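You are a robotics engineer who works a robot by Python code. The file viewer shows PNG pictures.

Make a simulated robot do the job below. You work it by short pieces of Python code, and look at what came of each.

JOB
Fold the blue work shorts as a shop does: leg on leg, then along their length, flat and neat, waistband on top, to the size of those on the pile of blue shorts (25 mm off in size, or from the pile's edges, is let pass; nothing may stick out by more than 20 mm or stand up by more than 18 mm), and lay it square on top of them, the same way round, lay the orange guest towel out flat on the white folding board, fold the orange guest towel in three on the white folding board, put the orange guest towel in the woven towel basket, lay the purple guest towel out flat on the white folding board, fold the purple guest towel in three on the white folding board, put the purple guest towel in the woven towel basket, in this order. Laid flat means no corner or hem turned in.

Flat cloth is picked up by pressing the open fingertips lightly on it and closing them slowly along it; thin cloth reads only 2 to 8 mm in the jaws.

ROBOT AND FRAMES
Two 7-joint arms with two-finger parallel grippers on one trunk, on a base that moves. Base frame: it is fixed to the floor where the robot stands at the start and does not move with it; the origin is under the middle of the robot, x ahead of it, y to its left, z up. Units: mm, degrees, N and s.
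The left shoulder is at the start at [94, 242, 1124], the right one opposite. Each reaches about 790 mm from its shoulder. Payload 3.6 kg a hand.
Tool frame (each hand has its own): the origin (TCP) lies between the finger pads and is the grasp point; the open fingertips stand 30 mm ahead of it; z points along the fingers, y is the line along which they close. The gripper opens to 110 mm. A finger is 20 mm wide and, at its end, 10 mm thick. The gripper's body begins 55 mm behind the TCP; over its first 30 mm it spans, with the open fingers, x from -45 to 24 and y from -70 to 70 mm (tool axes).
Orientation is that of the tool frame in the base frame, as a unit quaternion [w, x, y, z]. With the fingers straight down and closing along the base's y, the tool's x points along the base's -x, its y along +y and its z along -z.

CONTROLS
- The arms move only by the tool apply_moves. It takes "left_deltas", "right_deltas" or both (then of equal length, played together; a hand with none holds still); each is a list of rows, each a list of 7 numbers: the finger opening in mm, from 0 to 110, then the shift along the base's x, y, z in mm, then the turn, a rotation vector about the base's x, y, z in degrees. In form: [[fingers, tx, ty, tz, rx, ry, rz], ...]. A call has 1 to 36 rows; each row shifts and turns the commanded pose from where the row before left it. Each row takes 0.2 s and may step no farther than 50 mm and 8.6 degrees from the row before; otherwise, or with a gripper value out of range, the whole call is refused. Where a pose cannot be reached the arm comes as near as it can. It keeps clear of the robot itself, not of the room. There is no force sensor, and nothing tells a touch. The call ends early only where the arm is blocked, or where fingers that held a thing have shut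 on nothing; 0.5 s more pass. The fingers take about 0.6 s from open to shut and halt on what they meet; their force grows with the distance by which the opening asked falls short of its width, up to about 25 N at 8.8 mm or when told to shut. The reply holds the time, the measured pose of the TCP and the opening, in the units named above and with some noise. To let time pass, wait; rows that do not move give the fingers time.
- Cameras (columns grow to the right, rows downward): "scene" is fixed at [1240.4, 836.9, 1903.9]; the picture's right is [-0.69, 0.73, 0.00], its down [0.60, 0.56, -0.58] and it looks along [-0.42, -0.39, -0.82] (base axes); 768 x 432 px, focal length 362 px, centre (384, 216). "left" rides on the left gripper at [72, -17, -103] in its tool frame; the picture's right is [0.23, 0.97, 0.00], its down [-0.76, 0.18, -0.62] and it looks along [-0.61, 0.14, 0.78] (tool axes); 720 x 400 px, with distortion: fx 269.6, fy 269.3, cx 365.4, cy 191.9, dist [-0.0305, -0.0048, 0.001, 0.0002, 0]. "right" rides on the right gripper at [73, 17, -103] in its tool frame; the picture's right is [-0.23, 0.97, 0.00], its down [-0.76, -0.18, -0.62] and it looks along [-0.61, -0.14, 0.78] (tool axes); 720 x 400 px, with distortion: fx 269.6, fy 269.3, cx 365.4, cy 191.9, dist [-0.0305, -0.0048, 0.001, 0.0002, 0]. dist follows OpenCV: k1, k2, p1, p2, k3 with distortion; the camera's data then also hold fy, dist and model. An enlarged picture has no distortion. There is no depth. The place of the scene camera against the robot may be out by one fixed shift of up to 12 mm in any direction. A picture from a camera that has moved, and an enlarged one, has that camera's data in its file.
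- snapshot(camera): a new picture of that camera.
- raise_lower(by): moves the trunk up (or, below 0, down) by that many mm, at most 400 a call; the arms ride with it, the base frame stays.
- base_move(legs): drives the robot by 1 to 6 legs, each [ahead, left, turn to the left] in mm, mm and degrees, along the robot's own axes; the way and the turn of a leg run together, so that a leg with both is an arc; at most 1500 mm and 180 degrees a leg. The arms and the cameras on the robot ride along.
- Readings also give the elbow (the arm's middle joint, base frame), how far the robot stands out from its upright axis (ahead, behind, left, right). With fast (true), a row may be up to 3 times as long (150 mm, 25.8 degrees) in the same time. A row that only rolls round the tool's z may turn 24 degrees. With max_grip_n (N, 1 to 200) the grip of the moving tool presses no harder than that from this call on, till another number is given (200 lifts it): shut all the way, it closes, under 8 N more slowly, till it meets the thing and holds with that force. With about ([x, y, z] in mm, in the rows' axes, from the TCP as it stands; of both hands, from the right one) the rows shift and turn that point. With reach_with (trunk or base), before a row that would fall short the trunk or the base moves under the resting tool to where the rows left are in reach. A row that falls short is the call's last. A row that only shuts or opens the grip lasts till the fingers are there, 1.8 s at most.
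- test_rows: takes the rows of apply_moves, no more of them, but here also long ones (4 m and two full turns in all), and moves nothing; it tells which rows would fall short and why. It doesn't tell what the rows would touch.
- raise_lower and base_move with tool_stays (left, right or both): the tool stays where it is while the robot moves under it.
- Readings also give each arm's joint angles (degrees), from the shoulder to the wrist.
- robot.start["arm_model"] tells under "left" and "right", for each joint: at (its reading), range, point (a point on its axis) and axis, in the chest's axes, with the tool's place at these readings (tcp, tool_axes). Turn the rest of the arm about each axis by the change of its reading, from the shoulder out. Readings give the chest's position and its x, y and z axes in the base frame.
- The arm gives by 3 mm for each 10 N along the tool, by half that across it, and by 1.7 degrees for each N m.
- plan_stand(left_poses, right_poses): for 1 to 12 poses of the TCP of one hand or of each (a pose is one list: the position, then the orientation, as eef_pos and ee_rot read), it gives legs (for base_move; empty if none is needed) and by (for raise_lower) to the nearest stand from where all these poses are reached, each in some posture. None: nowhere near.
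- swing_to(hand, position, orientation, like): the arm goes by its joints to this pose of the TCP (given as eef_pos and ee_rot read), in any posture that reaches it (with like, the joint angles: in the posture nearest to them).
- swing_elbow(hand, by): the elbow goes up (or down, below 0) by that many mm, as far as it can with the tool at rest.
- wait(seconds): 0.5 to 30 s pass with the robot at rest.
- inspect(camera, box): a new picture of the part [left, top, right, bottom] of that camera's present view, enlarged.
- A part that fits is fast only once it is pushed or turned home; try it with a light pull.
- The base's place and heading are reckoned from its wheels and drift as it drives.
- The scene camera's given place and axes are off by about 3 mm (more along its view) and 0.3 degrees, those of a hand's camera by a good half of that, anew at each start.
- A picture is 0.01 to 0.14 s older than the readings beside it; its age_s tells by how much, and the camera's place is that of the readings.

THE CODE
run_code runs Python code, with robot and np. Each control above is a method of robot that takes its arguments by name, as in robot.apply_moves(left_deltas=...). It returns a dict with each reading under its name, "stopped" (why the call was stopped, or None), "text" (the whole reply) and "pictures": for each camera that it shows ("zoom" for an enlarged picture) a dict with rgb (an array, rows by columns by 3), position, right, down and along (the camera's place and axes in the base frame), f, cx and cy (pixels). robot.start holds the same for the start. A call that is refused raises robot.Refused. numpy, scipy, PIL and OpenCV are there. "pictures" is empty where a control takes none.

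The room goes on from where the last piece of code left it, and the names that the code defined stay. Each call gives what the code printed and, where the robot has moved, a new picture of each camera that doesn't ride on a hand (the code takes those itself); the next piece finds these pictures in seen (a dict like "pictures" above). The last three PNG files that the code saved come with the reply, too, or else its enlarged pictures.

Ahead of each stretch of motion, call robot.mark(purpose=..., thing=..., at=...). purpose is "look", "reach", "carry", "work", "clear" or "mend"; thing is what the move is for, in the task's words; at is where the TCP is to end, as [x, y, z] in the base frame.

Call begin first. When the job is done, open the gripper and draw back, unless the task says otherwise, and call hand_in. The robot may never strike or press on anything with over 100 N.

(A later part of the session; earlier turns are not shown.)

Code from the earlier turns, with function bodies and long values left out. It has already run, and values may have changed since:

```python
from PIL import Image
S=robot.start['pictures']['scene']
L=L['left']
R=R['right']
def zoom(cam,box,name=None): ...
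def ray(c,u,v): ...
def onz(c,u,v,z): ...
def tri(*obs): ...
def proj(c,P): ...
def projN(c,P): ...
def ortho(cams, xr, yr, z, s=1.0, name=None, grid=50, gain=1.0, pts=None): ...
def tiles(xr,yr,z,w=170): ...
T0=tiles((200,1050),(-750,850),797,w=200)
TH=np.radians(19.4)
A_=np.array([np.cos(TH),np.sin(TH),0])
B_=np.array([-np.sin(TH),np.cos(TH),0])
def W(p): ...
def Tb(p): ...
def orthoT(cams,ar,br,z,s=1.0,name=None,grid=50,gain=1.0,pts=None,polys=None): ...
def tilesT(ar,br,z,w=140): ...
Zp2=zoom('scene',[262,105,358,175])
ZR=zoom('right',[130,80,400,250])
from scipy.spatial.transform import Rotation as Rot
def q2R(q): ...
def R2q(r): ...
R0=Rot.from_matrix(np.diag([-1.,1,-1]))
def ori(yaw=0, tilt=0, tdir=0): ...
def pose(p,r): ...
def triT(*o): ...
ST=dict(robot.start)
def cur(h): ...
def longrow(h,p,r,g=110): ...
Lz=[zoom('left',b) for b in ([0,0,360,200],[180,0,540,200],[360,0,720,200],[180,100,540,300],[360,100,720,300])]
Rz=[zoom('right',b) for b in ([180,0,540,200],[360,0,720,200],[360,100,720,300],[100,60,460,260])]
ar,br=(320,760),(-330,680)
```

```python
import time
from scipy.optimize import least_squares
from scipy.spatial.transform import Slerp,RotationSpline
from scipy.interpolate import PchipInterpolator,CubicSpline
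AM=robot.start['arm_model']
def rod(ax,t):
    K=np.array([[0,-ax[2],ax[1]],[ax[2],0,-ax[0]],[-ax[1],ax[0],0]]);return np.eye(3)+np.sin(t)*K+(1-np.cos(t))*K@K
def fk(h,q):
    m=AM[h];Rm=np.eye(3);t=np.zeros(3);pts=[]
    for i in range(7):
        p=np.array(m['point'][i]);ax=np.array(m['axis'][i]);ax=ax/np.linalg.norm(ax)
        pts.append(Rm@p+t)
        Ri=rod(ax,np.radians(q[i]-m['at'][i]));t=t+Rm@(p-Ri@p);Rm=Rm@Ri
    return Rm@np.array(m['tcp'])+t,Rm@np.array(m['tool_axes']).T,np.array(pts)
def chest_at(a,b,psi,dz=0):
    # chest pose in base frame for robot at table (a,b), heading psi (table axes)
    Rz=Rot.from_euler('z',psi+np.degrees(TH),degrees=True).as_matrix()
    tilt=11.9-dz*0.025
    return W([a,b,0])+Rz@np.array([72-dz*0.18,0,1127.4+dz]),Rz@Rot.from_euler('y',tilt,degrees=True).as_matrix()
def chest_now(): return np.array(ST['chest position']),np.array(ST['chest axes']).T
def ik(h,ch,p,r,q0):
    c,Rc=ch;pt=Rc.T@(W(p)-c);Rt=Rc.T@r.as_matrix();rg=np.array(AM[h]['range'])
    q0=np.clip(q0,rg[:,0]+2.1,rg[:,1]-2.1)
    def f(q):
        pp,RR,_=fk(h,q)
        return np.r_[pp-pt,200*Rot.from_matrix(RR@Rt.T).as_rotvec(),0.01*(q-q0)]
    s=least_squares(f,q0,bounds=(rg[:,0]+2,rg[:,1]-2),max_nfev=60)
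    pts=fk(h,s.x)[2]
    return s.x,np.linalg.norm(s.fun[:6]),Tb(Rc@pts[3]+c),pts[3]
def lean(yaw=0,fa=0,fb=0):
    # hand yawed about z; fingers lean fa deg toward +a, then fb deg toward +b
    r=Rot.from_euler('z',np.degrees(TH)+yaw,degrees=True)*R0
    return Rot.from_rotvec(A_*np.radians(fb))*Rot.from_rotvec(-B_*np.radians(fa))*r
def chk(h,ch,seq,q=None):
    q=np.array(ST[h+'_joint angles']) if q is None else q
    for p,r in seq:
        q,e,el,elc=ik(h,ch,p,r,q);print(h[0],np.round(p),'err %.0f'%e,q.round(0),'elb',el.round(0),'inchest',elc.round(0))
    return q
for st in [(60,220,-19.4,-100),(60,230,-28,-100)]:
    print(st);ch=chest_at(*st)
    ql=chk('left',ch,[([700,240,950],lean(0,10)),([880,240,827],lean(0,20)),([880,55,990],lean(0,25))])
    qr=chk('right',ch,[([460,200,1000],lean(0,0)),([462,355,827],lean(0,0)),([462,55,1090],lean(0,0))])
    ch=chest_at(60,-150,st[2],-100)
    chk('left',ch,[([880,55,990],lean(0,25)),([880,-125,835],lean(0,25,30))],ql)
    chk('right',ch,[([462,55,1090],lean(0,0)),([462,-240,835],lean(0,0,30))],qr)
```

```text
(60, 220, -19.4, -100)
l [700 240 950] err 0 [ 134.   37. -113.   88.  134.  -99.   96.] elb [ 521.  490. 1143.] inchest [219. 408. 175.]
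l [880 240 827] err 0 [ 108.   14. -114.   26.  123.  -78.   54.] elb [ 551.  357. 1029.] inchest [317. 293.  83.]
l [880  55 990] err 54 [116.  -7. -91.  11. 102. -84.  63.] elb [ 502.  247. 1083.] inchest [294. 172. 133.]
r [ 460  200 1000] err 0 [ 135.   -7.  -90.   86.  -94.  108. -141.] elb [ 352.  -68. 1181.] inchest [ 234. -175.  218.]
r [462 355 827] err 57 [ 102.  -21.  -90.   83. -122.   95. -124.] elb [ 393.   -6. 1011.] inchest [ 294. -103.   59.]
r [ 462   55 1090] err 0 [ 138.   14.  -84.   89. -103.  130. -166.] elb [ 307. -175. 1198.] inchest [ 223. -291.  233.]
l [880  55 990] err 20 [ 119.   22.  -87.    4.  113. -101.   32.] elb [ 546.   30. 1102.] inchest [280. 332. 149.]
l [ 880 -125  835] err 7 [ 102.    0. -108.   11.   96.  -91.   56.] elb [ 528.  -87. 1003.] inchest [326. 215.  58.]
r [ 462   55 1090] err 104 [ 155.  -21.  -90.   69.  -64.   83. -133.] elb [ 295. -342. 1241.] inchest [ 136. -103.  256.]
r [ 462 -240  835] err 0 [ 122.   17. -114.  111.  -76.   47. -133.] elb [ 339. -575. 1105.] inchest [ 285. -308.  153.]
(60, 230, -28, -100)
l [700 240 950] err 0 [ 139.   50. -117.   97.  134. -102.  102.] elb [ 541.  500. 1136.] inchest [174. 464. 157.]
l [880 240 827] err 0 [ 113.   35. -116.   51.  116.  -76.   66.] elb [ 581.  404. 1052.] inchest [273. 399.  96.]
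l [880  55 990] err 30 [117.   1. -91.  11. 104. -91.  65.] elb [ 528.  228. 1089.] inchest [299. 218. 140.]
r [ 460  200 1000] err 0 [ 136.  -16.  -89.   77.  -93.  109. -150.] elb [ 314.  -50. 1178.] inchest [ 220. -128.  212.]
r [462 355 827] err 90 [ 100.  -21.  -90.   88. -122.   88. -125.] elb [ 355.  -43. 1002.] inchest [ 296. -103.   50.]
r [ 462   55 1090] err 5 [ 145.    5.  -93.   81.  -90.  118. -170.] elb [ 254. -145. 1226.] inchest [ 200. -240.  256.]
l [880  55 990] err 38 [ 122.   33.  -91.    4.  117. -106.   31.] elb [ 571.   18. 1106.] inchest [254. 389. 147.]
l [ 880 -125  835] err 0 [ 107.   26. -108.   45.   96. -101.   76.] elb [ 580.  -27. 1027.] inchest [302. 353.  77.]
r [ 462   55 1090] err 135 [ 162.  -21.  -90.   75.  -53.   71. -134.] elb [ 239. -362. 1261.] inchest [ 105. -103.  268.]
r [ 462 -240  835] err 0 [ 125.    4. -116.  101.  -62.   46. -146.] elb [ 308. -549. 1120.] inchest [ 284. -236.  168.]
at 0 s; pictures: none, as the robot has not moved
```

```python
for dz in (0,-100):
  for st in [(62,320,-19.4,dz),(62,345,-24,dz)]:
    print(st);ch=chest_at(*st)
    ql=chk('left',ch,[([870,240,827],lean(-15,0)if 0 else Rot.from_euler('z',-15,degrees=True)*lean(0,25)),([870,180,930],Rot.from_euler('z',-15,degrees=True)*lean(0,35))])
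    qr=chk('right',ch,[([465,355,827],lean(0,-5)),([465,255,1010],lean(0,0))])
  for st in [(62,-200,-8,dz),(62,-200,-15,dz)]:
    print(st);ch=chest_at(*st)
    chk('left',ch,[([870,-70,930],lean(0,35)),([870,-125,835],lean(0,35,20))],ql)
    chk('right',ch,[([465,-150,1010],lean(0,0)),([465,-240,835],lean(0,0,35))],qr)
```

```text
(62, 320, -19.4, 0)
l [870 240 827] err 24 [  93.   -1. -134.   11.  138.  -54.   32.] elb [ 507.  391. 1058.] inchest [332. 215.  -1.]
l [870 180 930] err 14 [ 101.   -6. -123.   11.  123.  -56.   41.] elb [ 499.  362. 1102.] inchest [325. 185.  42.]
r [465 355 827] err 0 [  99.  -21. -108.   72. -108.   88. -133.] elb [ 378.   98. 1101.] inchest [ 299. -104.   36.]
r [ 465  255 1010] err 0 [ 121.    0.  -96.   95. -102.  100. -138.] elb [ 355.  -12. 1225.] inchest [ 287. -215.  160.]
(62, 345, -24, 0)
l [870 240 827] err 16 [  94.    2. -138.   11.  142.  -55.   34.] elb [ 519.  395. 1058.] inchest [333. 231.  -1.]
l [870 180 930] err 8 [ 101.   -3. -129.   11.  128.  -57.   43.] elb [ 510.  365. 1103.] inchest [327. 201.  44.]
r [465 355 827] err 0 [  93.  -21. -102.   71. -119.   97. -141.] elb [ 356.  101. 1075.] inchest [ 300. -103.   10.]
r [ 465  255 1010] err 0 [ 115.   -1.  -89.   93. -112.  109. -146.] elb [ 338.   -5. 1195.] inchest [ 301. -208.  132.]
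(62, -200, -8, 0)
l [870 -70 930] err 14 [ 100.   -0. -126.    4.  135.  -63.   31.] elb [ 491.  -40. 1095.] inchest [330. 218.  36.]
l [ 870 -125  835] err 19 [  91.   -7. -127.   11.  100.  -57.   52.] elb [ 473.  -74. 1050.] inchest [327. 182. -10.]
r [ 465 -150 1010] err 0 [ 114.   -5.  -88.   90. -114.  111. -128.] elb [ 425. -436. 1189.] inchest [ 300. -184.  126.]
r [ 465 -240  835] err 0 [  75.   30.  -84.  112. -122.   68. -129.] elb [ 353. -616.  996.] inchest [ 295. -371.  -72.]
(62, -200, -15, 0)
l [870 -70 930] err 36 [ 100.    8. -127.    4.  139.  -68.   31.] elb [ 519.  -51. 1098.] inchest [330. 263.  39.]
l [ 870 -125  835] err 4 [  90.   -3. -145.    4.  123.  -60.   48.] elb [ 493.  -98. 1035.] inchest [330. 210. -25.]
r [ 465 -150 1010] err 0 [ 115.  -14.  -88.   82. -113.  110. -135.] elb [ 392. -430. 1191.] inchest [ 287. -137.  125.]
r [ 465 -240  835] err 0 [  78.   20.  -87.  104. -117.   68. -134.] elb [ 334. -607. 1002.] inchest [ 316. -323.  -61.]
(62, 320, -19.4, -100)
l [870 240 827] err 0 [ 106.    1. -125.   15.  136.  -70.   38.] elb [ 533.  388. 1016.] inchest [324. 221.  72.]
l [870 180 930] err 2 [ 113.   -6. -119.   11.  127.  -71.   43.] elb [ 514.  355. 1055.] inchest [308. 183. 108.]
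r [465 355 827] err 0 [ 115.  -19. -101.   80. -101.   95. -132.] elb [ 393.   85. 1071.] inchest [ 280. -112.  116.]
r [ 465  255 1010] err 0 [ 136.    0.  -90.   90.  -94.  109. -145.] elb [ 344.   -8. 1185.] inchest [ 237. -215.  224.]
(62, 345, -24, -100)
l [870 240 827] err 0 [ 110.   11. -122.   31.  125.  -67.   48.] elb [ 558.  426. 1038.] inchest [317. 276.  92.]
l [870 180 930] err 0 [ 117.    3. -122.   26.  124.  -68.   53.] elb [ 538.  388. 1077.] inchest [305. 233. 130.]
r [465 355 827] err 0 [ 115.  -21. -101.   79. -100.   95. -136.] elb [ 372.   93. 1071.] inchest [ 276. -104.  116.]
r [ 465  255 1010] err 0 [ 136.   -1.  -91.   88.  -94.  109. -150.] elb [ 320.    5. 1185.] inchest [ 236. -206.  224.]
(62, -200, -8, -100)
l [870 -70 930] err 0 [ 124.   18. -125.   50.  118.  -62.   57.] elb [ 502.   58. 1110.] inchest [280. 316. 158.]
l [ 870 -125  835] err 0 [ 110.   -1. -133.   30.  111.  -68.   60.] elb [ 508.  -48. 1035.] inchest [318. 212.  90.]
r [ 465 -150 1010] err 0 [ 136.   -6.  -90.   85.  -94.  110. -133.] elb [ 404. -432. 1184.] inchest [ 233. -183.  222.]
r [ 465 -240  835] err 0 [  98.   31.  -89.  121. -108.   66. -118.] elb [ 394. -630.  991.] inchest [ 298. -379.   39.]
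(62, -200, -15, -100)
l [870 -70 930] err 0 [ 130.   32. -130.   64.  113.  -61.   63.] elb [ 516.   78. 1128.] inchest [243. 386. 166.]
l [ 870 -125  835] err 0 [ 119.   13. -138.   53.  105.  -66.   73.] elb [ 537.  -23. 1078.] inchest [300. 294. 129.]
r [ 465 -150 1010] err 0 [ 137.  -14.  -89.   76.  -93.  110. -140.] elb [ 371. -423. 1182.] inchest [ 220. -136.  216.]
r [ 465 -240  835] err 0 [  98.   21.  -89.  113. -105.   67. -124.] elb [ 371. -623.  990.] inchest [ 318. -328.   43.]
at 0 s; pictures: none, as the robot has not moved
```

```python
def upd(r,show=True):
    for k,v in r.items():
        if k not in('pictures','text'): ST[k]=v
    if r.get('stopped'): print('STOPPED:',r['stopped']); print(r['text'])
    if show: stat()
    return r
def stat():
    x,y,hd=ST['robot x, y, heading']
    print('t %.1f'%ST['clock'],'L',Tb(ST['left_eef_pos']).round(1),ST['left_gripper_width'],'R',Tb(ST['right_eef_pos']).round(1),ST['right_gripper_width'],'base',Tb([x,y,0])[:2].round(1),round(hd-19.4,1),'chest z',ST['chest position'][2])
def leg_to(a,b,psi):
    x,y,hd=ST['robot x, y, heading'];d=W([a,b,0])[:2]-[x,y];t=np.radians(hd)
    return [float(d[0]*np.cos(t)+d[1]*np.sin(t)),float(-d[0]*np.sin(t)+d[1]*np.cos(t)),float(psi+19.4-hd)]
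robot.mark(purpose='reach',thing='blue work shorts',at=[float(v) for v in W([870,240,827])])
print(leg_to(60,340,-23))
r=upd(robot.base_move(legs=[leg_to(60,340,-23)]));print(r['text'])
r=upd(robot.raise_lower(by=-100,tool_stays='both'));print(r['text'])
```

```text
[-57.55658620380262, 341.0314105930257, -3.9000000000000012]
t 3.1 L [ 509.5  518.6 1039.1] 110.0 R [ 459.7  208.4 1080.9] 110.0 base [ 73.9 337.4] -23.6 chest z 1127.5
clock: 3.1
left_eef_pos: [308.3, 658.4, 1039.1]
left_ee_rot: [0.004, 0.039, 0.999, 0.0]
left_gripper_width: 110.0
left_joint angles: [158.4, 83.5, -123.8, 136.9, 154.5, -125.9, 97.6]
left_elbow: [132.9, 880.9, 1164.0]
right_eef_pos: [364.4, 349.3, 1080.9]
right_ee_rot: [0.0, 0.036, 0.999, -0.001]
right_gripper_width: 110.0
right_joint angles: [130.4, 7.1, -93.6, 96.1, -95.4, 105.8, -126.1]
right_elbow: [303.9, 65.9, 1270.8]
trunk travel left (down, up): [-241.0, 523.0]
robot x, y, heading: [-42.4, 342.8, -4.2]
stands out: [470.0, 300.0, 620.0, 310.0]
chest position: [28.2, 338.5, 1127.5]
chest axes: [[0.9758, -0.0716, -0.2064], [0.0731, 0.9973, -0.0006], [0.2059, -0.0145, 0.9785]]
t 4.3 L [ 509.5  518.4 1040. ] 110.0 R [ 458.9  208.2 1081.4] 110.0 base [ 73.9 337.4] -23.6 chest z 1101.3
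clock: 4.3
left_eef_pos: [308.4, 658.2, 1040.0]
left_ee_rot: [0.004, 0.038, 0.999, 0.001]
left_gripper_width: 110.0
left_joint angles: [162.7, 83.1, -120.0, 136.1, 164.0, -132.5, 103.0]
left_elbow: [142.0, 879.0, 1143.0]
left hand out of reach, approached as far as the arm can: row 1
right_eef_pos: [363.7, 348.8, 1081.4]
right_ee_rot: [0.001, 0.037, 0.999, -0.001]
right_gripper_width: 110.0
right_joint angles: [134.8, 7.1, -91.4, 95.4, -94.1, 109.1, -127.3]
right_elbow: [306.0, 65.1, 1258.9]
trunk travel left (down, up): [-214.0, 549.0]
robot x, y, heading: [-42.4, 342.8, -4.2]
stands out: [470.0, 300.0, 620.0, 310.0]
chest position: [38.1, 337.4, 1101.3]
chest axes: [[0.9695, -0.0712, -0.2346], [0.0732, 0.9973, -0.0002], [0.234, -0.017, 0.9721]]
at 4 s; pictures: scene
```

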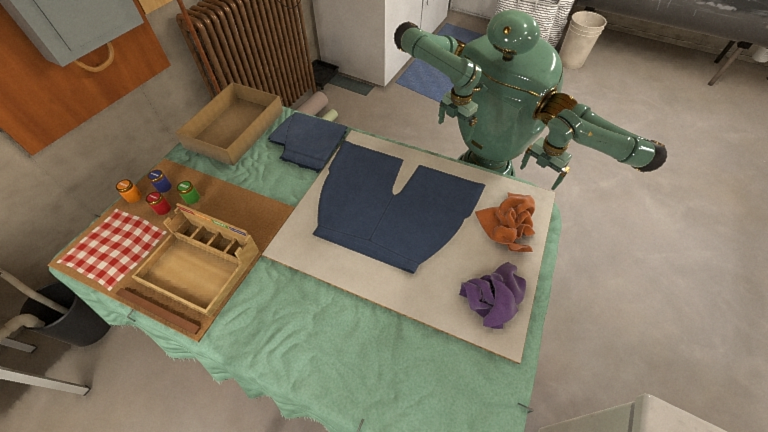

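```python
CMD={}
def sync(h=None):
    for k in ([h] if h else ['left','right']):
        p,r=cur(k);CMD[k]=[Tb(p),r,CMD[k][2] if k in CMD else 110.]
sync()
def rz(d): return Rot.from_euler('z',d,degrees=True)
def sample(h,wps,n,ease=True,knots=None):
    p0,r0,g0=CMD[h];P=[np.array(p0,float)];Rr=[r0];G=[g0]
    for w in wps:
        P.append(np.array(w[0],float) if w[0] is not None else P[-1]);Rr.append(w[1] if len(w)>1 and w[1] is not None else Rr[-1]);G.append(w[2] if len(w)>2 and w[2] is not None else G[-1])
    P=np.array(P)
    if knots is None: knots=seglen(h,wps)
    t=np.r_[0,np.cumsum(knots)];t/=t[-1]
    u=np.arange(1,n+1)/n
    if ease: u=0.6*u+0.4*(0.5-0.5*np.cos(np.pi*u))
    u=np.clip(u,0,1)
    pp=PchipInterpolator(t,P)(u);rr=Slerp(t,Rot.concatenate(Rr))(u);gg=np.interp(u,t,G)
    return pp,rr,gg
def seglen(h,wps):
    p,r,g=CMD[h];out=[]
    for w in wps:
        p2=np.array(w[0],float) if w[0] is not None else p;r2=w[1] if len(w)>1 and w[1] is not None else r
        out.append(max(np.linalg.norm(p2-p),np.degrees((r2*r.inv()).magnitude())*5.8,1.));p,r=p2,r2
    return np.array(out)
def mkrows(h,pp,rr,gg):
    p,r,_=CMD[h];rows=[]
    for i in range(len(pp)):
        rows.append([float(np.clip(gg[i],0,110))]+[float(v) for v in W(pp[i]-p)]+[float(v) for v in np.degrees((rr[i]*r.inv()).as_rotvec())]);p,r=pp[i],rr[i]
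    return rows
def plan(L=None,R=None,step=38,n=None,ease=True):
    hs={k:v for k,v in(('left',L),('right',R)) if v}
    kn={h:seglen(h,w) for h,w in hs.items()}
    if len(hs)==2 and len(L)==len(R):
        k=np.maximum(kn['left'],kn['right']);kn={h:k for h in hs}
    if n is None: n=max(1,int(np.ceil(max(k.sum() for k in kn.values())/step)))
    while True:
        sm={h:sample(h,w,n,ease,kn[h]) for h,w in hs.items()};rows={h:mkrows(h,*sm[h]) for h in hs}
        if all(np.linalg.norm(np.array(x)[:,1:4],axis=1).max()<49.5 and np.linalg.norm(np.array(x)[:,4:],axis=1).max()<8.5 for x in rows.values()): break
        n+=1
    return rows,sm
def test(L=None,R=None,**k):
    rows,sm=plan(L,R,**k)
    n=len(next(iter(rows.values())))
    if n>36:
        rows,sm=plan(L,R,**{**k,'n':36}) if False else (rows,sm)
        idx=np.unique(np.linspace(0,n-1,36).round().astype(int))
        rows={h:mkrows(h,sm[h][0][idx],sm[h][1][idx],sm[h][2][idx]) for h in sm}
    t=robot.test_rows(**{h+'_deltas':v for h,v in rows.items()})['text'];print(n,'rows:',t);return t.strip()=='every row is in reach'
def go(L=None,R=None,step=38,n=None,ease=True,show=True,**kw):
    rows,sm=plan(L,R,step,n,ease);n=len(next(iter(rows.values())))
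    for i in range(0,n,36):
        r=robot.apply_moves(**{h+'_deltas':v[i:i+36] for h,v in rows.items()},**kw);upd(r,False)
        j=min(i+36,n)-1
        for h in sm: CMD[h]=[sm[h][0][j],sm[h][1][j],float(sm[h][2][j])]
        extra=[l for l in r['text'].split('\n') if not any(l.startswith(k) for k in ST) and l.strip()]
        if extra or r['stopped']:
            print('!!',extra);sync();break
    if show: stat()
    return r
def snap(h,name=None):
    c=robot.snapshot(camera=h)['pictures'][h]
    if name: Image.fromarray(c['rgb']).save(name)
    return c
oL=rz(-15)*lean(0,22); oR=lean(0,-3)
Lw=[([790,290,1005],oL,70)];Rw=[([462,320,1010],oR,70)]
if test(Lw,Rw):
    go(Lw,Rw)
    L1=snap('left');R1=snap('right')
    r=upd(robot.raise_lower(by=-70));sync();print(r['text'])
    L2=snap('left','L.png');R2=snap('right','R.png')
```

```text
10 rows: every row is in reach
t 6.8 L [ 789.4  290.1 1003.9] 70.0 R [ 462.   320.1 1009.8] 70.0 base [ 73.9 337.4] -23.6 chest z 1100.3
t 8.3 L [789.8 289.9 935.8] 70.0 R [462.  320.2 940.5] 70.0 base [ 73.9 337.4] -23.6 chest z 1029.7
clock: 8.3
left_eef_pos: [648.7, 535.8, 935.8]
left_ee_rot: [0.192, -0.036, 0.981, 0.005]
left_gripper_width: 70.0
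left_joint angles: [116.6, 39.5, -85.8, 85.2, 110.4, -104.6, 86.6]
left_elbow: [374.0, 730.9, 1060.8]
right_eef_pos: [329.4, 455.5, 940.5]
right_ee_rot: [-0.026, -0.169, 0.985, -0.004]
right_gripper_width: 70.0
right_joint angles: [136.8, -12.8, -93.4, 89.9, -89.4, 98.1, -134.4]
right_elbow: [340.0, 171.0, 1161.8]
trunk travel left (down, up): [-144.0, 619.0]
robot x, y, heading: [-42.4, 342.8, -4.2]
stands out: [700.0, 300.0, 490.0, 300.0]
chest position: [69.6, 334.8, 1029.7]
chest axes: [[0.9443, -0.0694, -0.3216], [0.0732, 0.9973, -0.0001], [0.3208, -0.0234, 0.9469]]
at 8 s; pictures: scene, L.png, R.png
```

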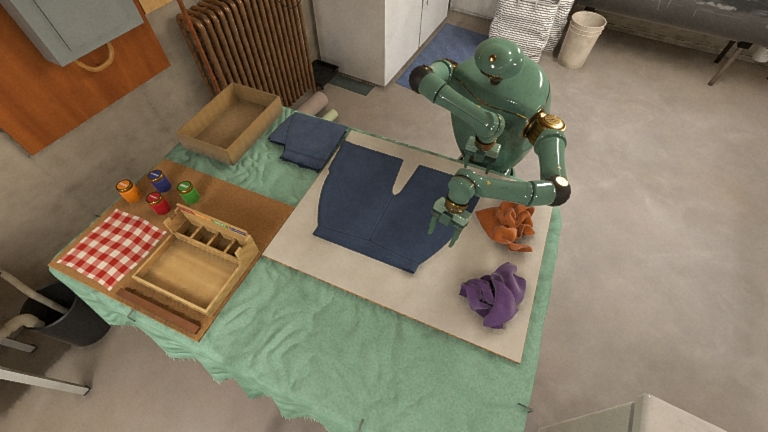

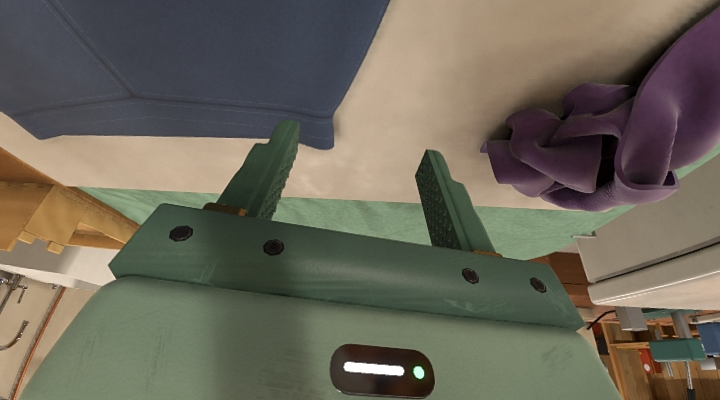

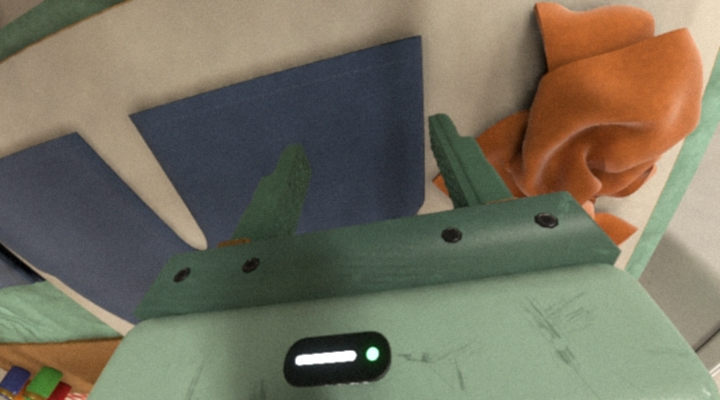

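```python
def bluemask(im):
    im=im.astype(float);return np.clip((im[...,0]-im[...,2]+5)/25,0,1)
def sweep(c1,c2,ar,br,zs):
    out=[]
    for z in zs:
        a=bluemask(orthoT([c1],ar,br,z,2,grid=0));b=bluemask(orthoT([c2],ar,br,z,2,grid=0));out.append(np.abs(a-b).mean())
    return zs[int(np.argmin(out))],min(out)
zs=np.arange(780,820,1.)
print('L1L2 side',sweep(L1,L2,(760,860),(230,330),zs),'waist',sweep(L1,L2,(890,930),(-150,150),zs))
print('R1R2 hem',sweep(R1,R2,(410,460),(120,330),zs),'inner',sweep(R1,R2,(410,600),(0,110),zs),'corner',sweep(R1,R2,(410,500),(340,390),zs))
orthoT([L2],(700,1080),(-200,450),800,1.6,'o1.png',gain=1.3);orthoT([R2],(320,660),(-100,500),800,1.8,'o2.png',gain=1.3);
```

```text
L1L2 side (np.float64(796.0), np.float64(0.132777)) waist (np.float64(781.0), np.float64(0.0006475000000000001))
R1R2 hem (np.float64(780.0), np.float64(0.002852380952380952)) inner (np.float64(798.0), np.float64(0.004855023923444976)) corner (np.float64(786.0), np.float64(0.013884444444444444))
at 8 s; pictures: o1.png, o2.png
```

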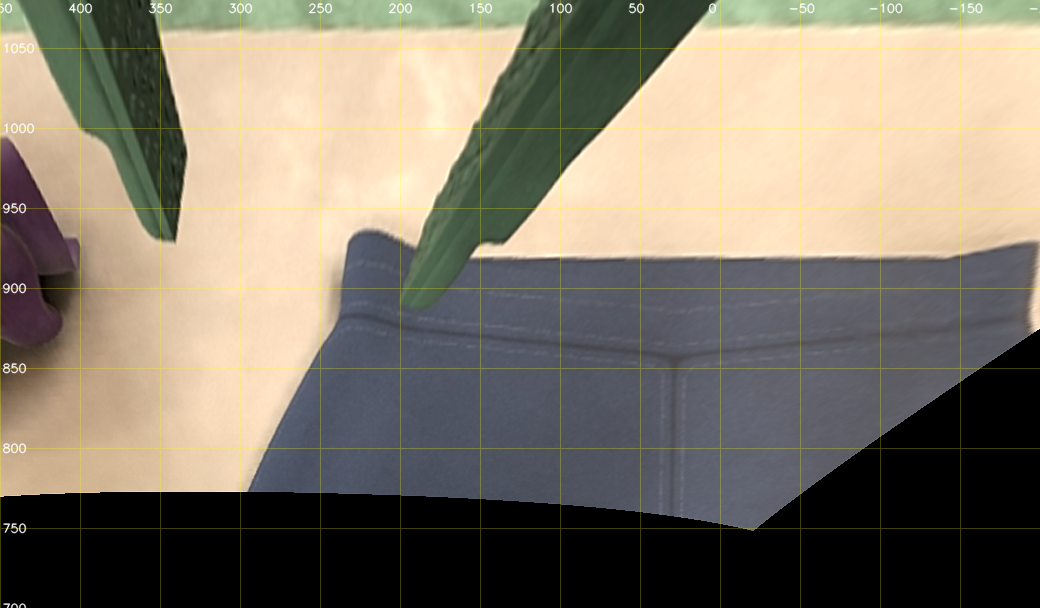

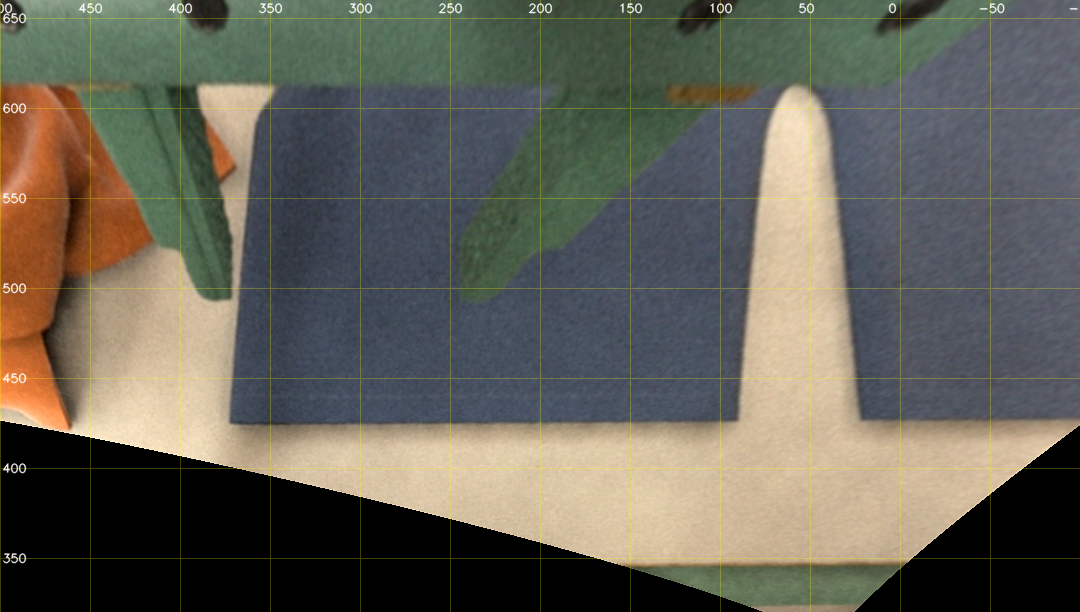

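```python
oL=lean(0,25); oR=lean(0,-3)
Lw=[([880,222,866],oL,52)];Rw=[([452,343,860],oR,52)]
if test(Lw,Rw):
    go(Lw,Rw,step=30)
    L3=snap('left','L.png');R3=snap('right','R.png')
    orthoT([L3],(800,1080),(-180,400),803,2,'o1.png',gain=1.3,grid=20)
```

```text
4 rows: every row is in reach
t 10.3 L [879.6 222.3 864.5] 52.1 R [451.9 342.7 859.8] 52.1 base [ 73.9 337.4] -23.6 chest z 1029.6
at 10 s; pictures: scene, L.png, R.png, o1.png
```

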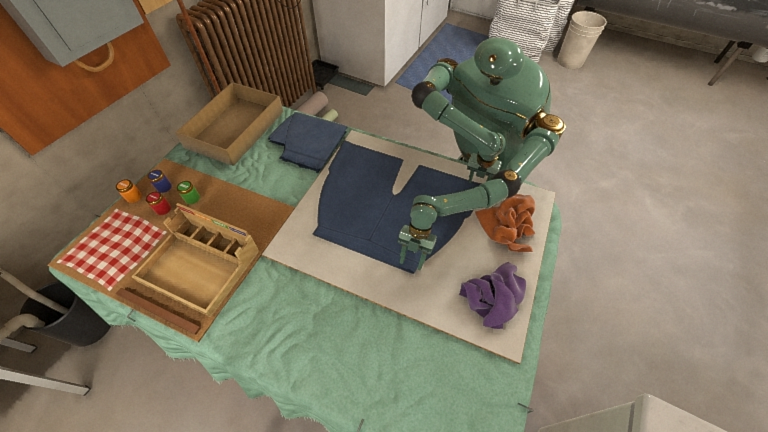

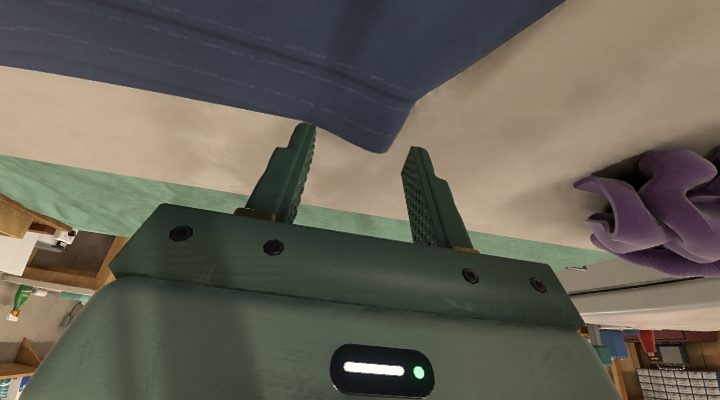

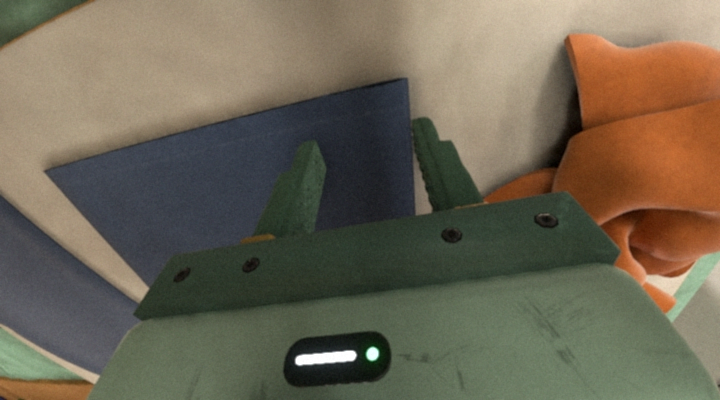

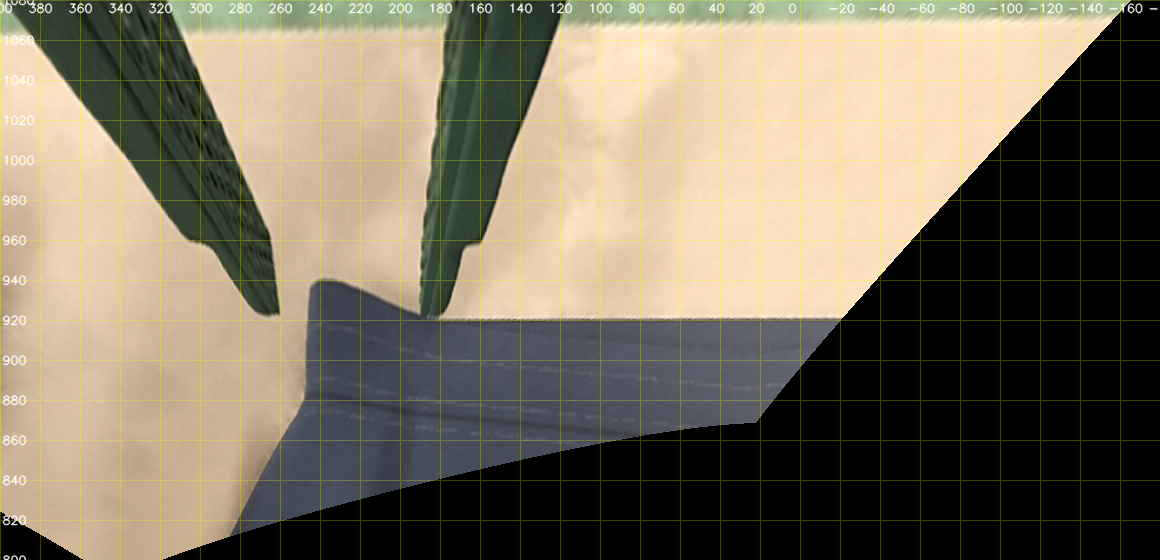

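```python
print('waist seam/side',triT((L2,333,115),(L3,415,101)))
print('waist corner',triT((L2,328,149),(L3,382,153)))
print('hem corner',triT((R2,421,36),(R3,408,78)))
print('hem inner',triT((R2,130,115),(R3,45,171)))
print('orange corner',triT((R2,536,3),(R3,571,34)))
print('waist edge',sweep(L2,L3,(905,935),(0,130),zs),'far edge',[ (z,Tb(onz(L2,120,190,z))[0].round(1),Tb(onz(L3,120,180,z))[0].round(1)) for z in(795,800,805)])
print(Tb(L3['position']),Tb(L2['position']))
```

```text
waist seam/side (array([869.9, 243.5, 813. ]), [1.9, 1.9])
waist corner (array([902.8, 234.9, 828. ]), [1.3, 1.3])
hem corner (array([426.8, 374. , 794.4]), [0.2, 0.2])
hem inner (array([427. ,  91.7, 799.3]), [0.2, 0.2])
orange corner (array([420.3, 459.9, 805.5]), [0.9, 0.9])
waist edge (np.float64(780.0), np.float64(0.0)) far edge [(795, np.float64(1081.2), np.float64(1108.3)), (800, np.float64(1071.6), np.float64(1095.4)), (805, np.float64(1062.1), np.float64(1082.5))]
[770.1 205.4 926.5] [ 682.9  301.8 1003.1]
at 10 s; pictures: none, as the robot has not moved
```

```python
def dz():
    return {h[0]:(Tb(ST[h+'_eef_pos'])-CMD[h][0]).round(1).tolist() for h in CMD}
go([([880,220,839],)],[([452,346,830],)],n=3);print(dz())
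go([([880,220,834],)],[([452,346,825],)],n=1);print(dz())
```

```text
t 11.2 L [879.3 220.  844.1] 51.5 R [451.6 345.2 833.2] 52.4 base [ 73.9 337.4] -23.6 chest z 1030.5
{'l': [-0.7, 0.0, 5.1], 'r': [-0.4, -0.8, 3.2]}
t 11.8 L [879.3 220.1 843.8] 51.5 R [451.4 345.6 832.7] 52.6 base [ 73.9 337.4] -23.6 chest z 1030.7
{'l': [-0.7, 0.1, 9.8], 'r': [-0.6, -0.4, 7.7]}
at 12 s; pictures: scene
```

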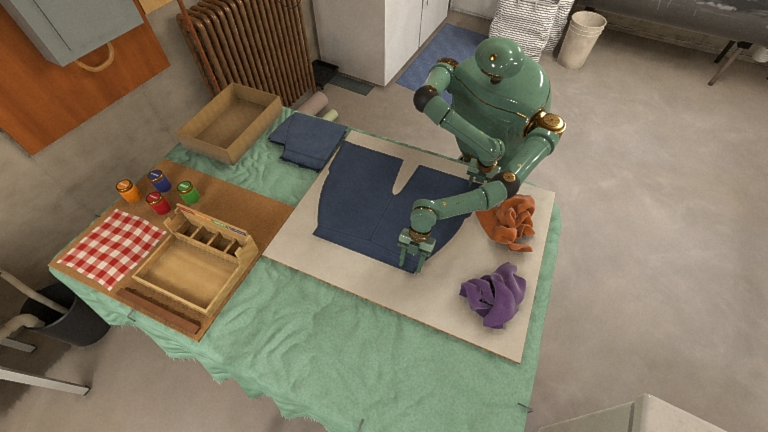

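```python
go([([880,220,843.3],)],[([452,346,831.5],)],n=1);print(dz())
L4=snap('left','L.png');R4=snap('right','R.png');zoom('scene',[370,215,466,285],'Z.png');
```

```text
t 12.4 L [879.5 220.  844.4] 51.8 R [451.8 345.4 833.1] 52.4 base [ 73.9 337.4] -23.6 chest z 1029.1
{'l': [-0.5, -0.0, 1.1], 'r': [-0.2, -0.6, 1.6]}
at 12 s; pictures: scene, L.png, R.png, Z.png
```

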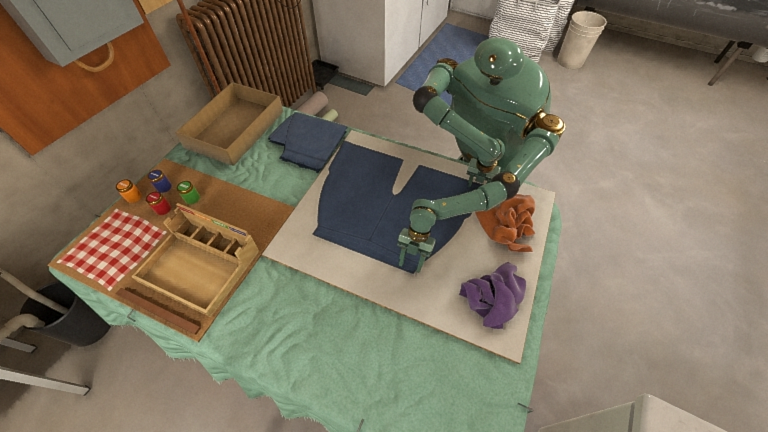

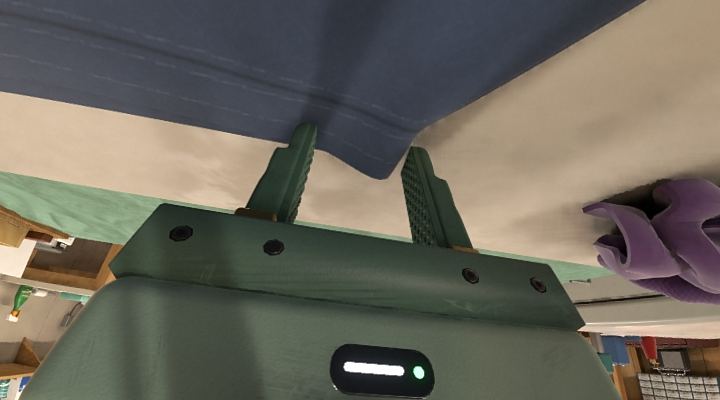

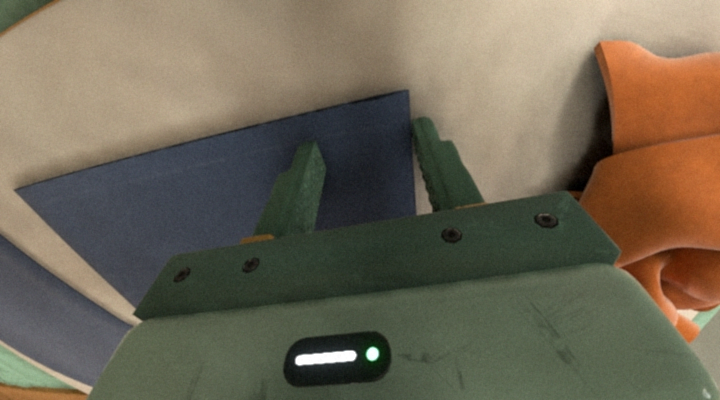

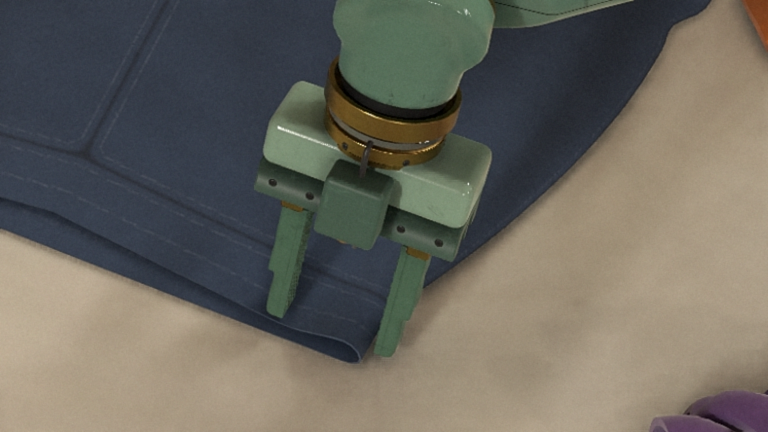

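```python
def pinch(dirs,steps=(44,36,28,20,13,0,0),frac=1.0,dzs=None,final=5):
    # dirs: {hand: table-frame unit vector in which the hand shifts (towards the finger that stays)}
    rows={}
    for h,d in dirs.items():
        p,r,g=CMD[h];pp=[];gg=[]
        for s in steps:
            pp.append(p+np.array(d,float)*frac*(g-max(s,final))/2);gg.append(s)
        rows[h]=mkrows(h,pp,[r]*len(pp),gg);CMD[h]=[pp[-1],r,0.]
    r=robot.apply_moves(**{h+'_deltas':v for h,v in rows.items()});upd(r);print(dz());return r
robot.mark(purpose='work',thing='blue work shorts',at=[float(v) for v in W([880,-125,850])])
pinch({'left':[0,-1,0],'right':[0,-1,0]},frac=0.8)
L5=snap('left','L.png');R5=snap('right','R.png');zoom('scene',[370,215,466,285],'Z.png');
```

```text
t 13.9 L [878.7 202.7 846.7] 6.2 R [451.3 327.9 833.5] 10.4 base [ 73.9 337.5] -23.6 chest z 1030.0
{'l': [-1.3, 1.5, 3.4], 'r': [-0.7, 0.7, 2.0]}
at 14 s; pictures: scene, L.png, R.png, Z.png
```

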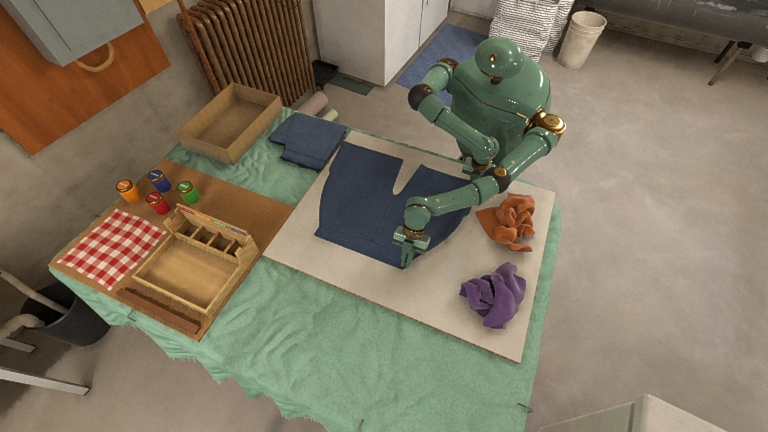

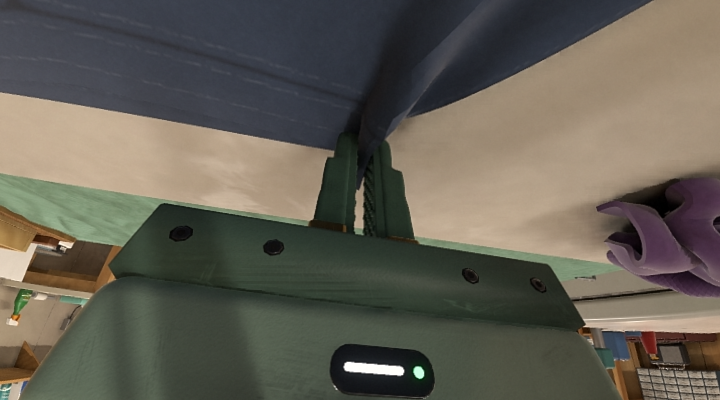

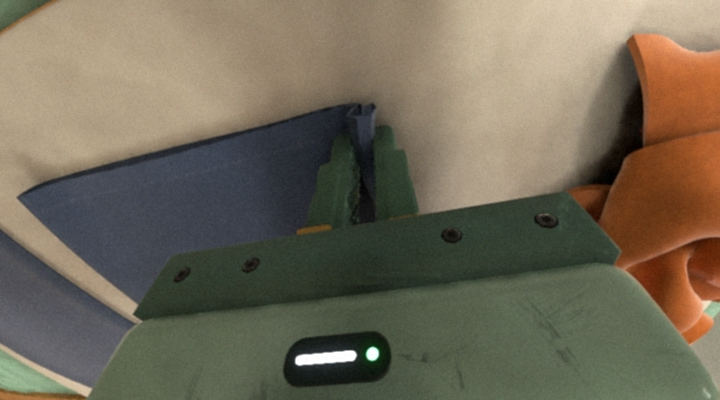

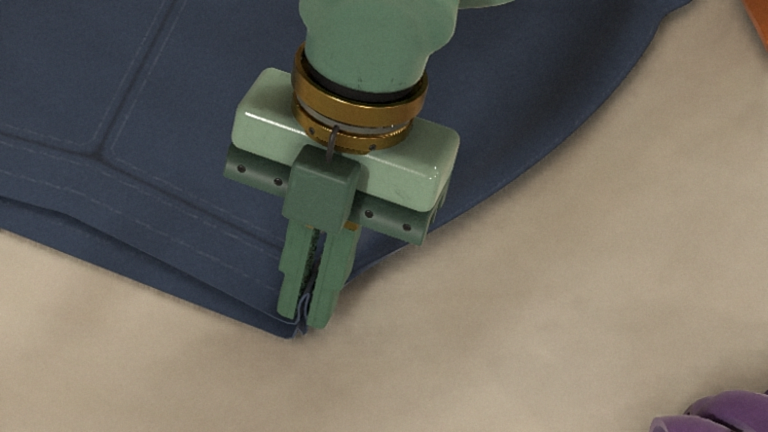

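```python
def chest_at(a,b,psi,dz=-97):
    Rz=Rot.from_euler('z',psi+np.degrees(TH),degrees=True).as_matrix()
    tilt=11.9-dz*0.070
    return W([a,b,0])+Rz@np.array([72-dz*0.415,0,1127.4+dz]),Rz@Rot.from_euler('y',tilt,degrees=True).as_matrix()
def base_now():
    x,y,hd=ST['robot x, y, heading'];p=Tb([x,y,0]);return p[0],p[1],hd-19.4
def ride(p,new,old=None):
    old=old or base_now();d=rz(new[2]-old[2]).apply(np.array(p,float)-[old[0],old[1],0]);return d+[new[0],new[1],0]
pl=[876,160,943];pr=[452,248,1012]
ol=rz(-12)*lean(0,33,-3);orr=rz(-10)*lean(0,-3,-5)
test([([878,190,890],rz(-6)*lean(0,28,-2)),(pl,ol)],[([452,305,925],rz(-5)*lean(0,-3,-2)),(pr,orr)])
for new in [(72,-195,-4),(72,-180,-6)]:
    l2,r2=ride(pl,new),ride(pr,new);print(new,l2,r2)
    ch=chest_at(*new)
    chk('left',ch,[(l2,rz(new[2]+23.6)*ol),([868,-120,850],lean(0,36,25))])
    chk('right',ch,[(r2,rz(new[2]+23.6)*orr),([452,-240,838],lean(0,0,40))])
```

```text
6 rows: every row is in reach
(72, -195, -4) [887.2 -93.2 943. ] [ 458.2 -152.5 1012. ]
l [887. -93. 943.] err 0 [114.   9. -83.  39.  92. -86.  69.] elb [ 531.   36. 1057.] inchest [303. 262. 131.]
l [ 868 -120  850] err 0 [107.   1. -97.  41.  78. -90.  70.] elb [ 529.   -7. 1014.] inchest [319. 220.  91.]
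r [ 458. -152. 1012.] err 0 [ 146.   -2.  -93.   93.  -86.  109. -136.] elb [ 435. -422. 1212.] inchest [ 193. -201.  257.]
r [ 452 -240  838] err 0 [ 101.   42.  -91.  135. -114.   58. -106.] elb [ 420. -650.  989.] inchest [ 266. -429.   46.]
(72, -180, -6) [ 890.2 -106.7  943. ] [ 459.5 -151.  1012. ]
l [ 890. -107.  943.] err 0 [114.   9. -83.  39.  92. -86.  69.] elb [ 539.   34. 1057.] inchest [303. 262. 131.]
l [ 868 -120  850] err 0 [108.   3. -97.  44.  79. -92.  73.] elb [ 537.    3. 1015.] inchest [319. 230.  91.]
r [ 459. -151. 1012.] err 0 [ 146.   -2.  -93.   93.  -86.  109. -136.] elb [ 427. -420. 1212.] inchest [ 193. -201.  257.]
r [ 452 -240  838] err 0 [ 102.   42.  -92.  134. -110.   57. -110.] elb [ 404. -647.  993.] inchest [ 265. -430.   50.]
at 14 s; pictures: scene
```

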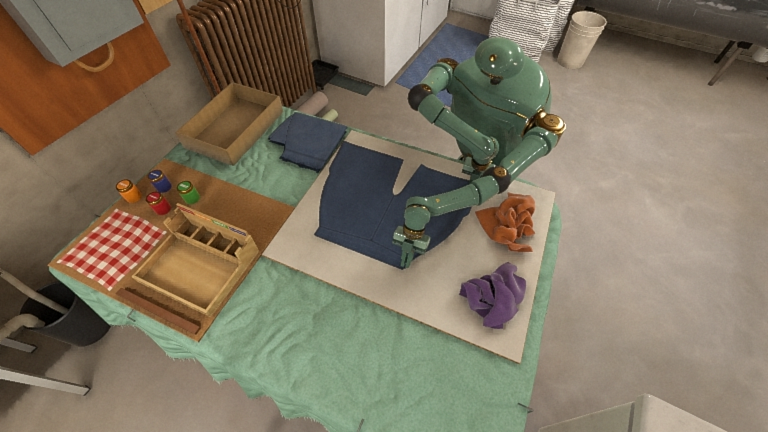

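```python
def leg_to(a,b,psi):
    x,y,hd=ST['robot x, y, heading'];d=W([a,b,0])[:2]-[x,y];dp=psi+19.4-hd;t=np.radians(hd+dp/2)
    k=1 if abs(dp)<1e-3 else np.radians(dp)/2/np.sin(np.radians(dp)/2)
    return [float(k*(d[0]*np.cos(t)+d[1]*np.sin(t))),float(k*(-d[0]*np.sin(t)+d[1]*np.cos(t))),float(dp)]
go([([878,190,890],rz(-6)*lean(0,28,-2)),(pl,ol)],[([452,305,925],rz(-5)*lean(0,-3,-2)),(pr,orr)],step=25)
snap('left','L.png');snap('right','R.png');zoom('scene',[290,120,530,280],'Z.png');
```

```text
t 16.2 L [875.  159.9 942.2] 4.5 R [ 452.2  247.3 1011.6] 10.4 base [ 73.9 337.4] -23.6 chest z 1030.6
at 17 s; pictures: scene, L.png, R.png, Z.png
```

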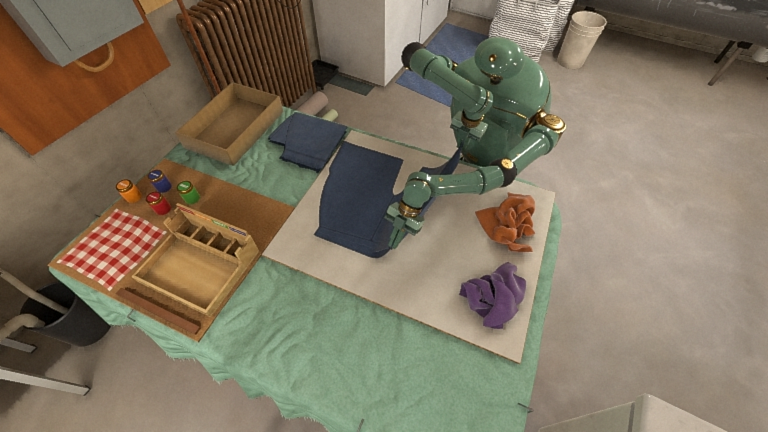

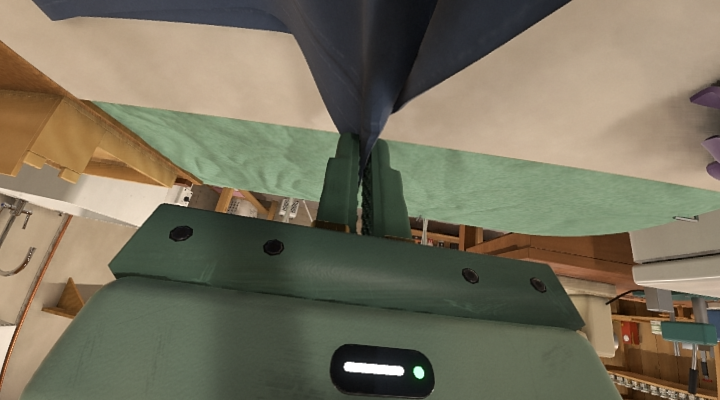

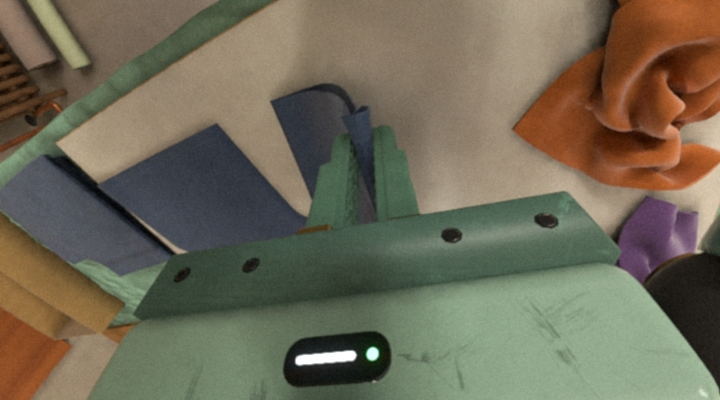

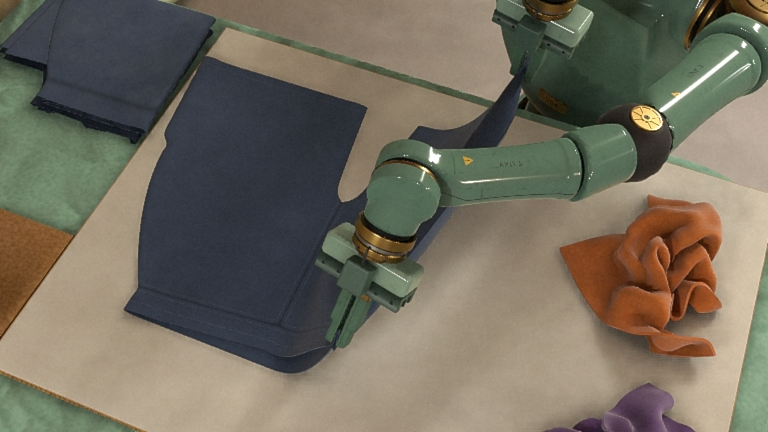

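```python
for nm,(u,v,z) in dict(pinkroll=(322,97,100),greenroll=(333,113,60),tray=(338,68,0),mat=(368,95,0),cab=(386,85,0),radiator_foot=(315,92,0),bluemat=(440,103,0)).items(): print(nm,Tb(onz(S,u,v,z)).round(0))
lg=leg_to(64,-192,-4.5);print(lg)
r=upd(robot.base_move(legs=[lg]));sync()
L6=snap('left','L.png');R6=snap('right','R.png');zoom('scene',[260,110,500,280],'Z.png');
```

```text
pinkroll [ -569. -1053.   100.]
greenroll [-475. -908.   60.]
tray [-1104. -1206.     0.]
mat [-861. -792.   -0.]
cab [-1049.  -709.     0.]
radiator_foot [ -716. -1220.     0.]
bluemat [-1006.  -204.     0.]
[119.50231463482908, -518.375915434328, 19.099999999999998]
t 20.0 L [ 881.9 -116.   941.8] 4.5 R [ 452.5 -166.4 1011.9] 10.4 base [  60.1 -201.3] -5.1 chest z 1030.8
at 21 s; pictures: scene, L.png, R.png, Z.png
```

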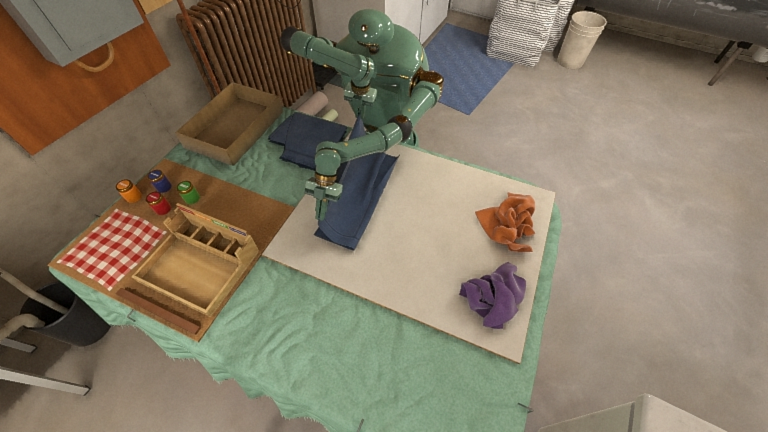

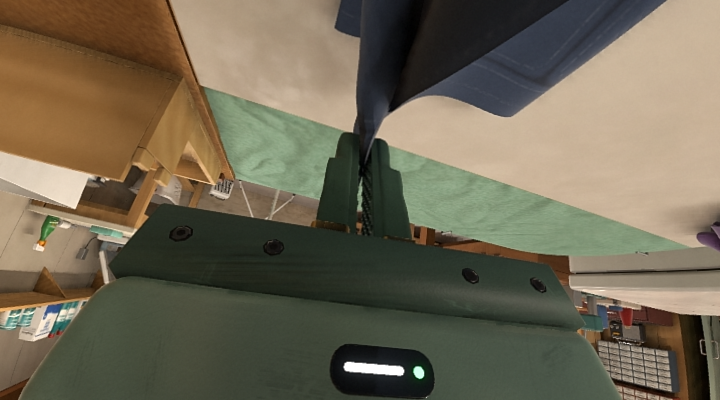

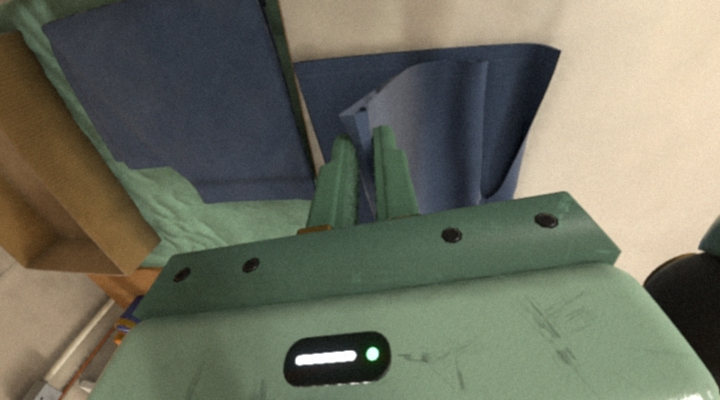

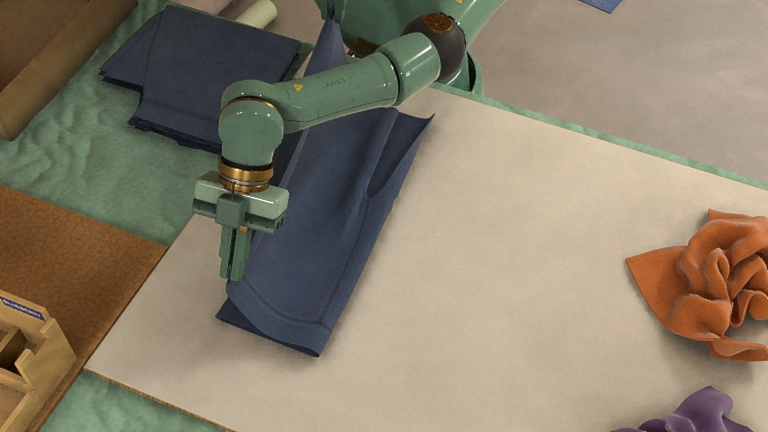

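```python
ZS=793
def smap(ar,br,z=ZS,s=1.5,name='O.png',w=140,gain=1.4,grid=50,**k):
    global TT
    TT=tilesT(ar,br,z,w);return orthoT(TT,ar,br,z,s,name,grid=grid,gain=gain,**k)
smap((330,980),(-600,200));
orthoT([R6],(320,700),(-620,200),800,1.5,'o2.png',gain=1.3);
orthoT([L6],(780,1100),(-400,200),808,1.5,'o1.png',gain=1.3);
```

```text
at 21 s; pictures: O.png, o2.png, o1.png
```

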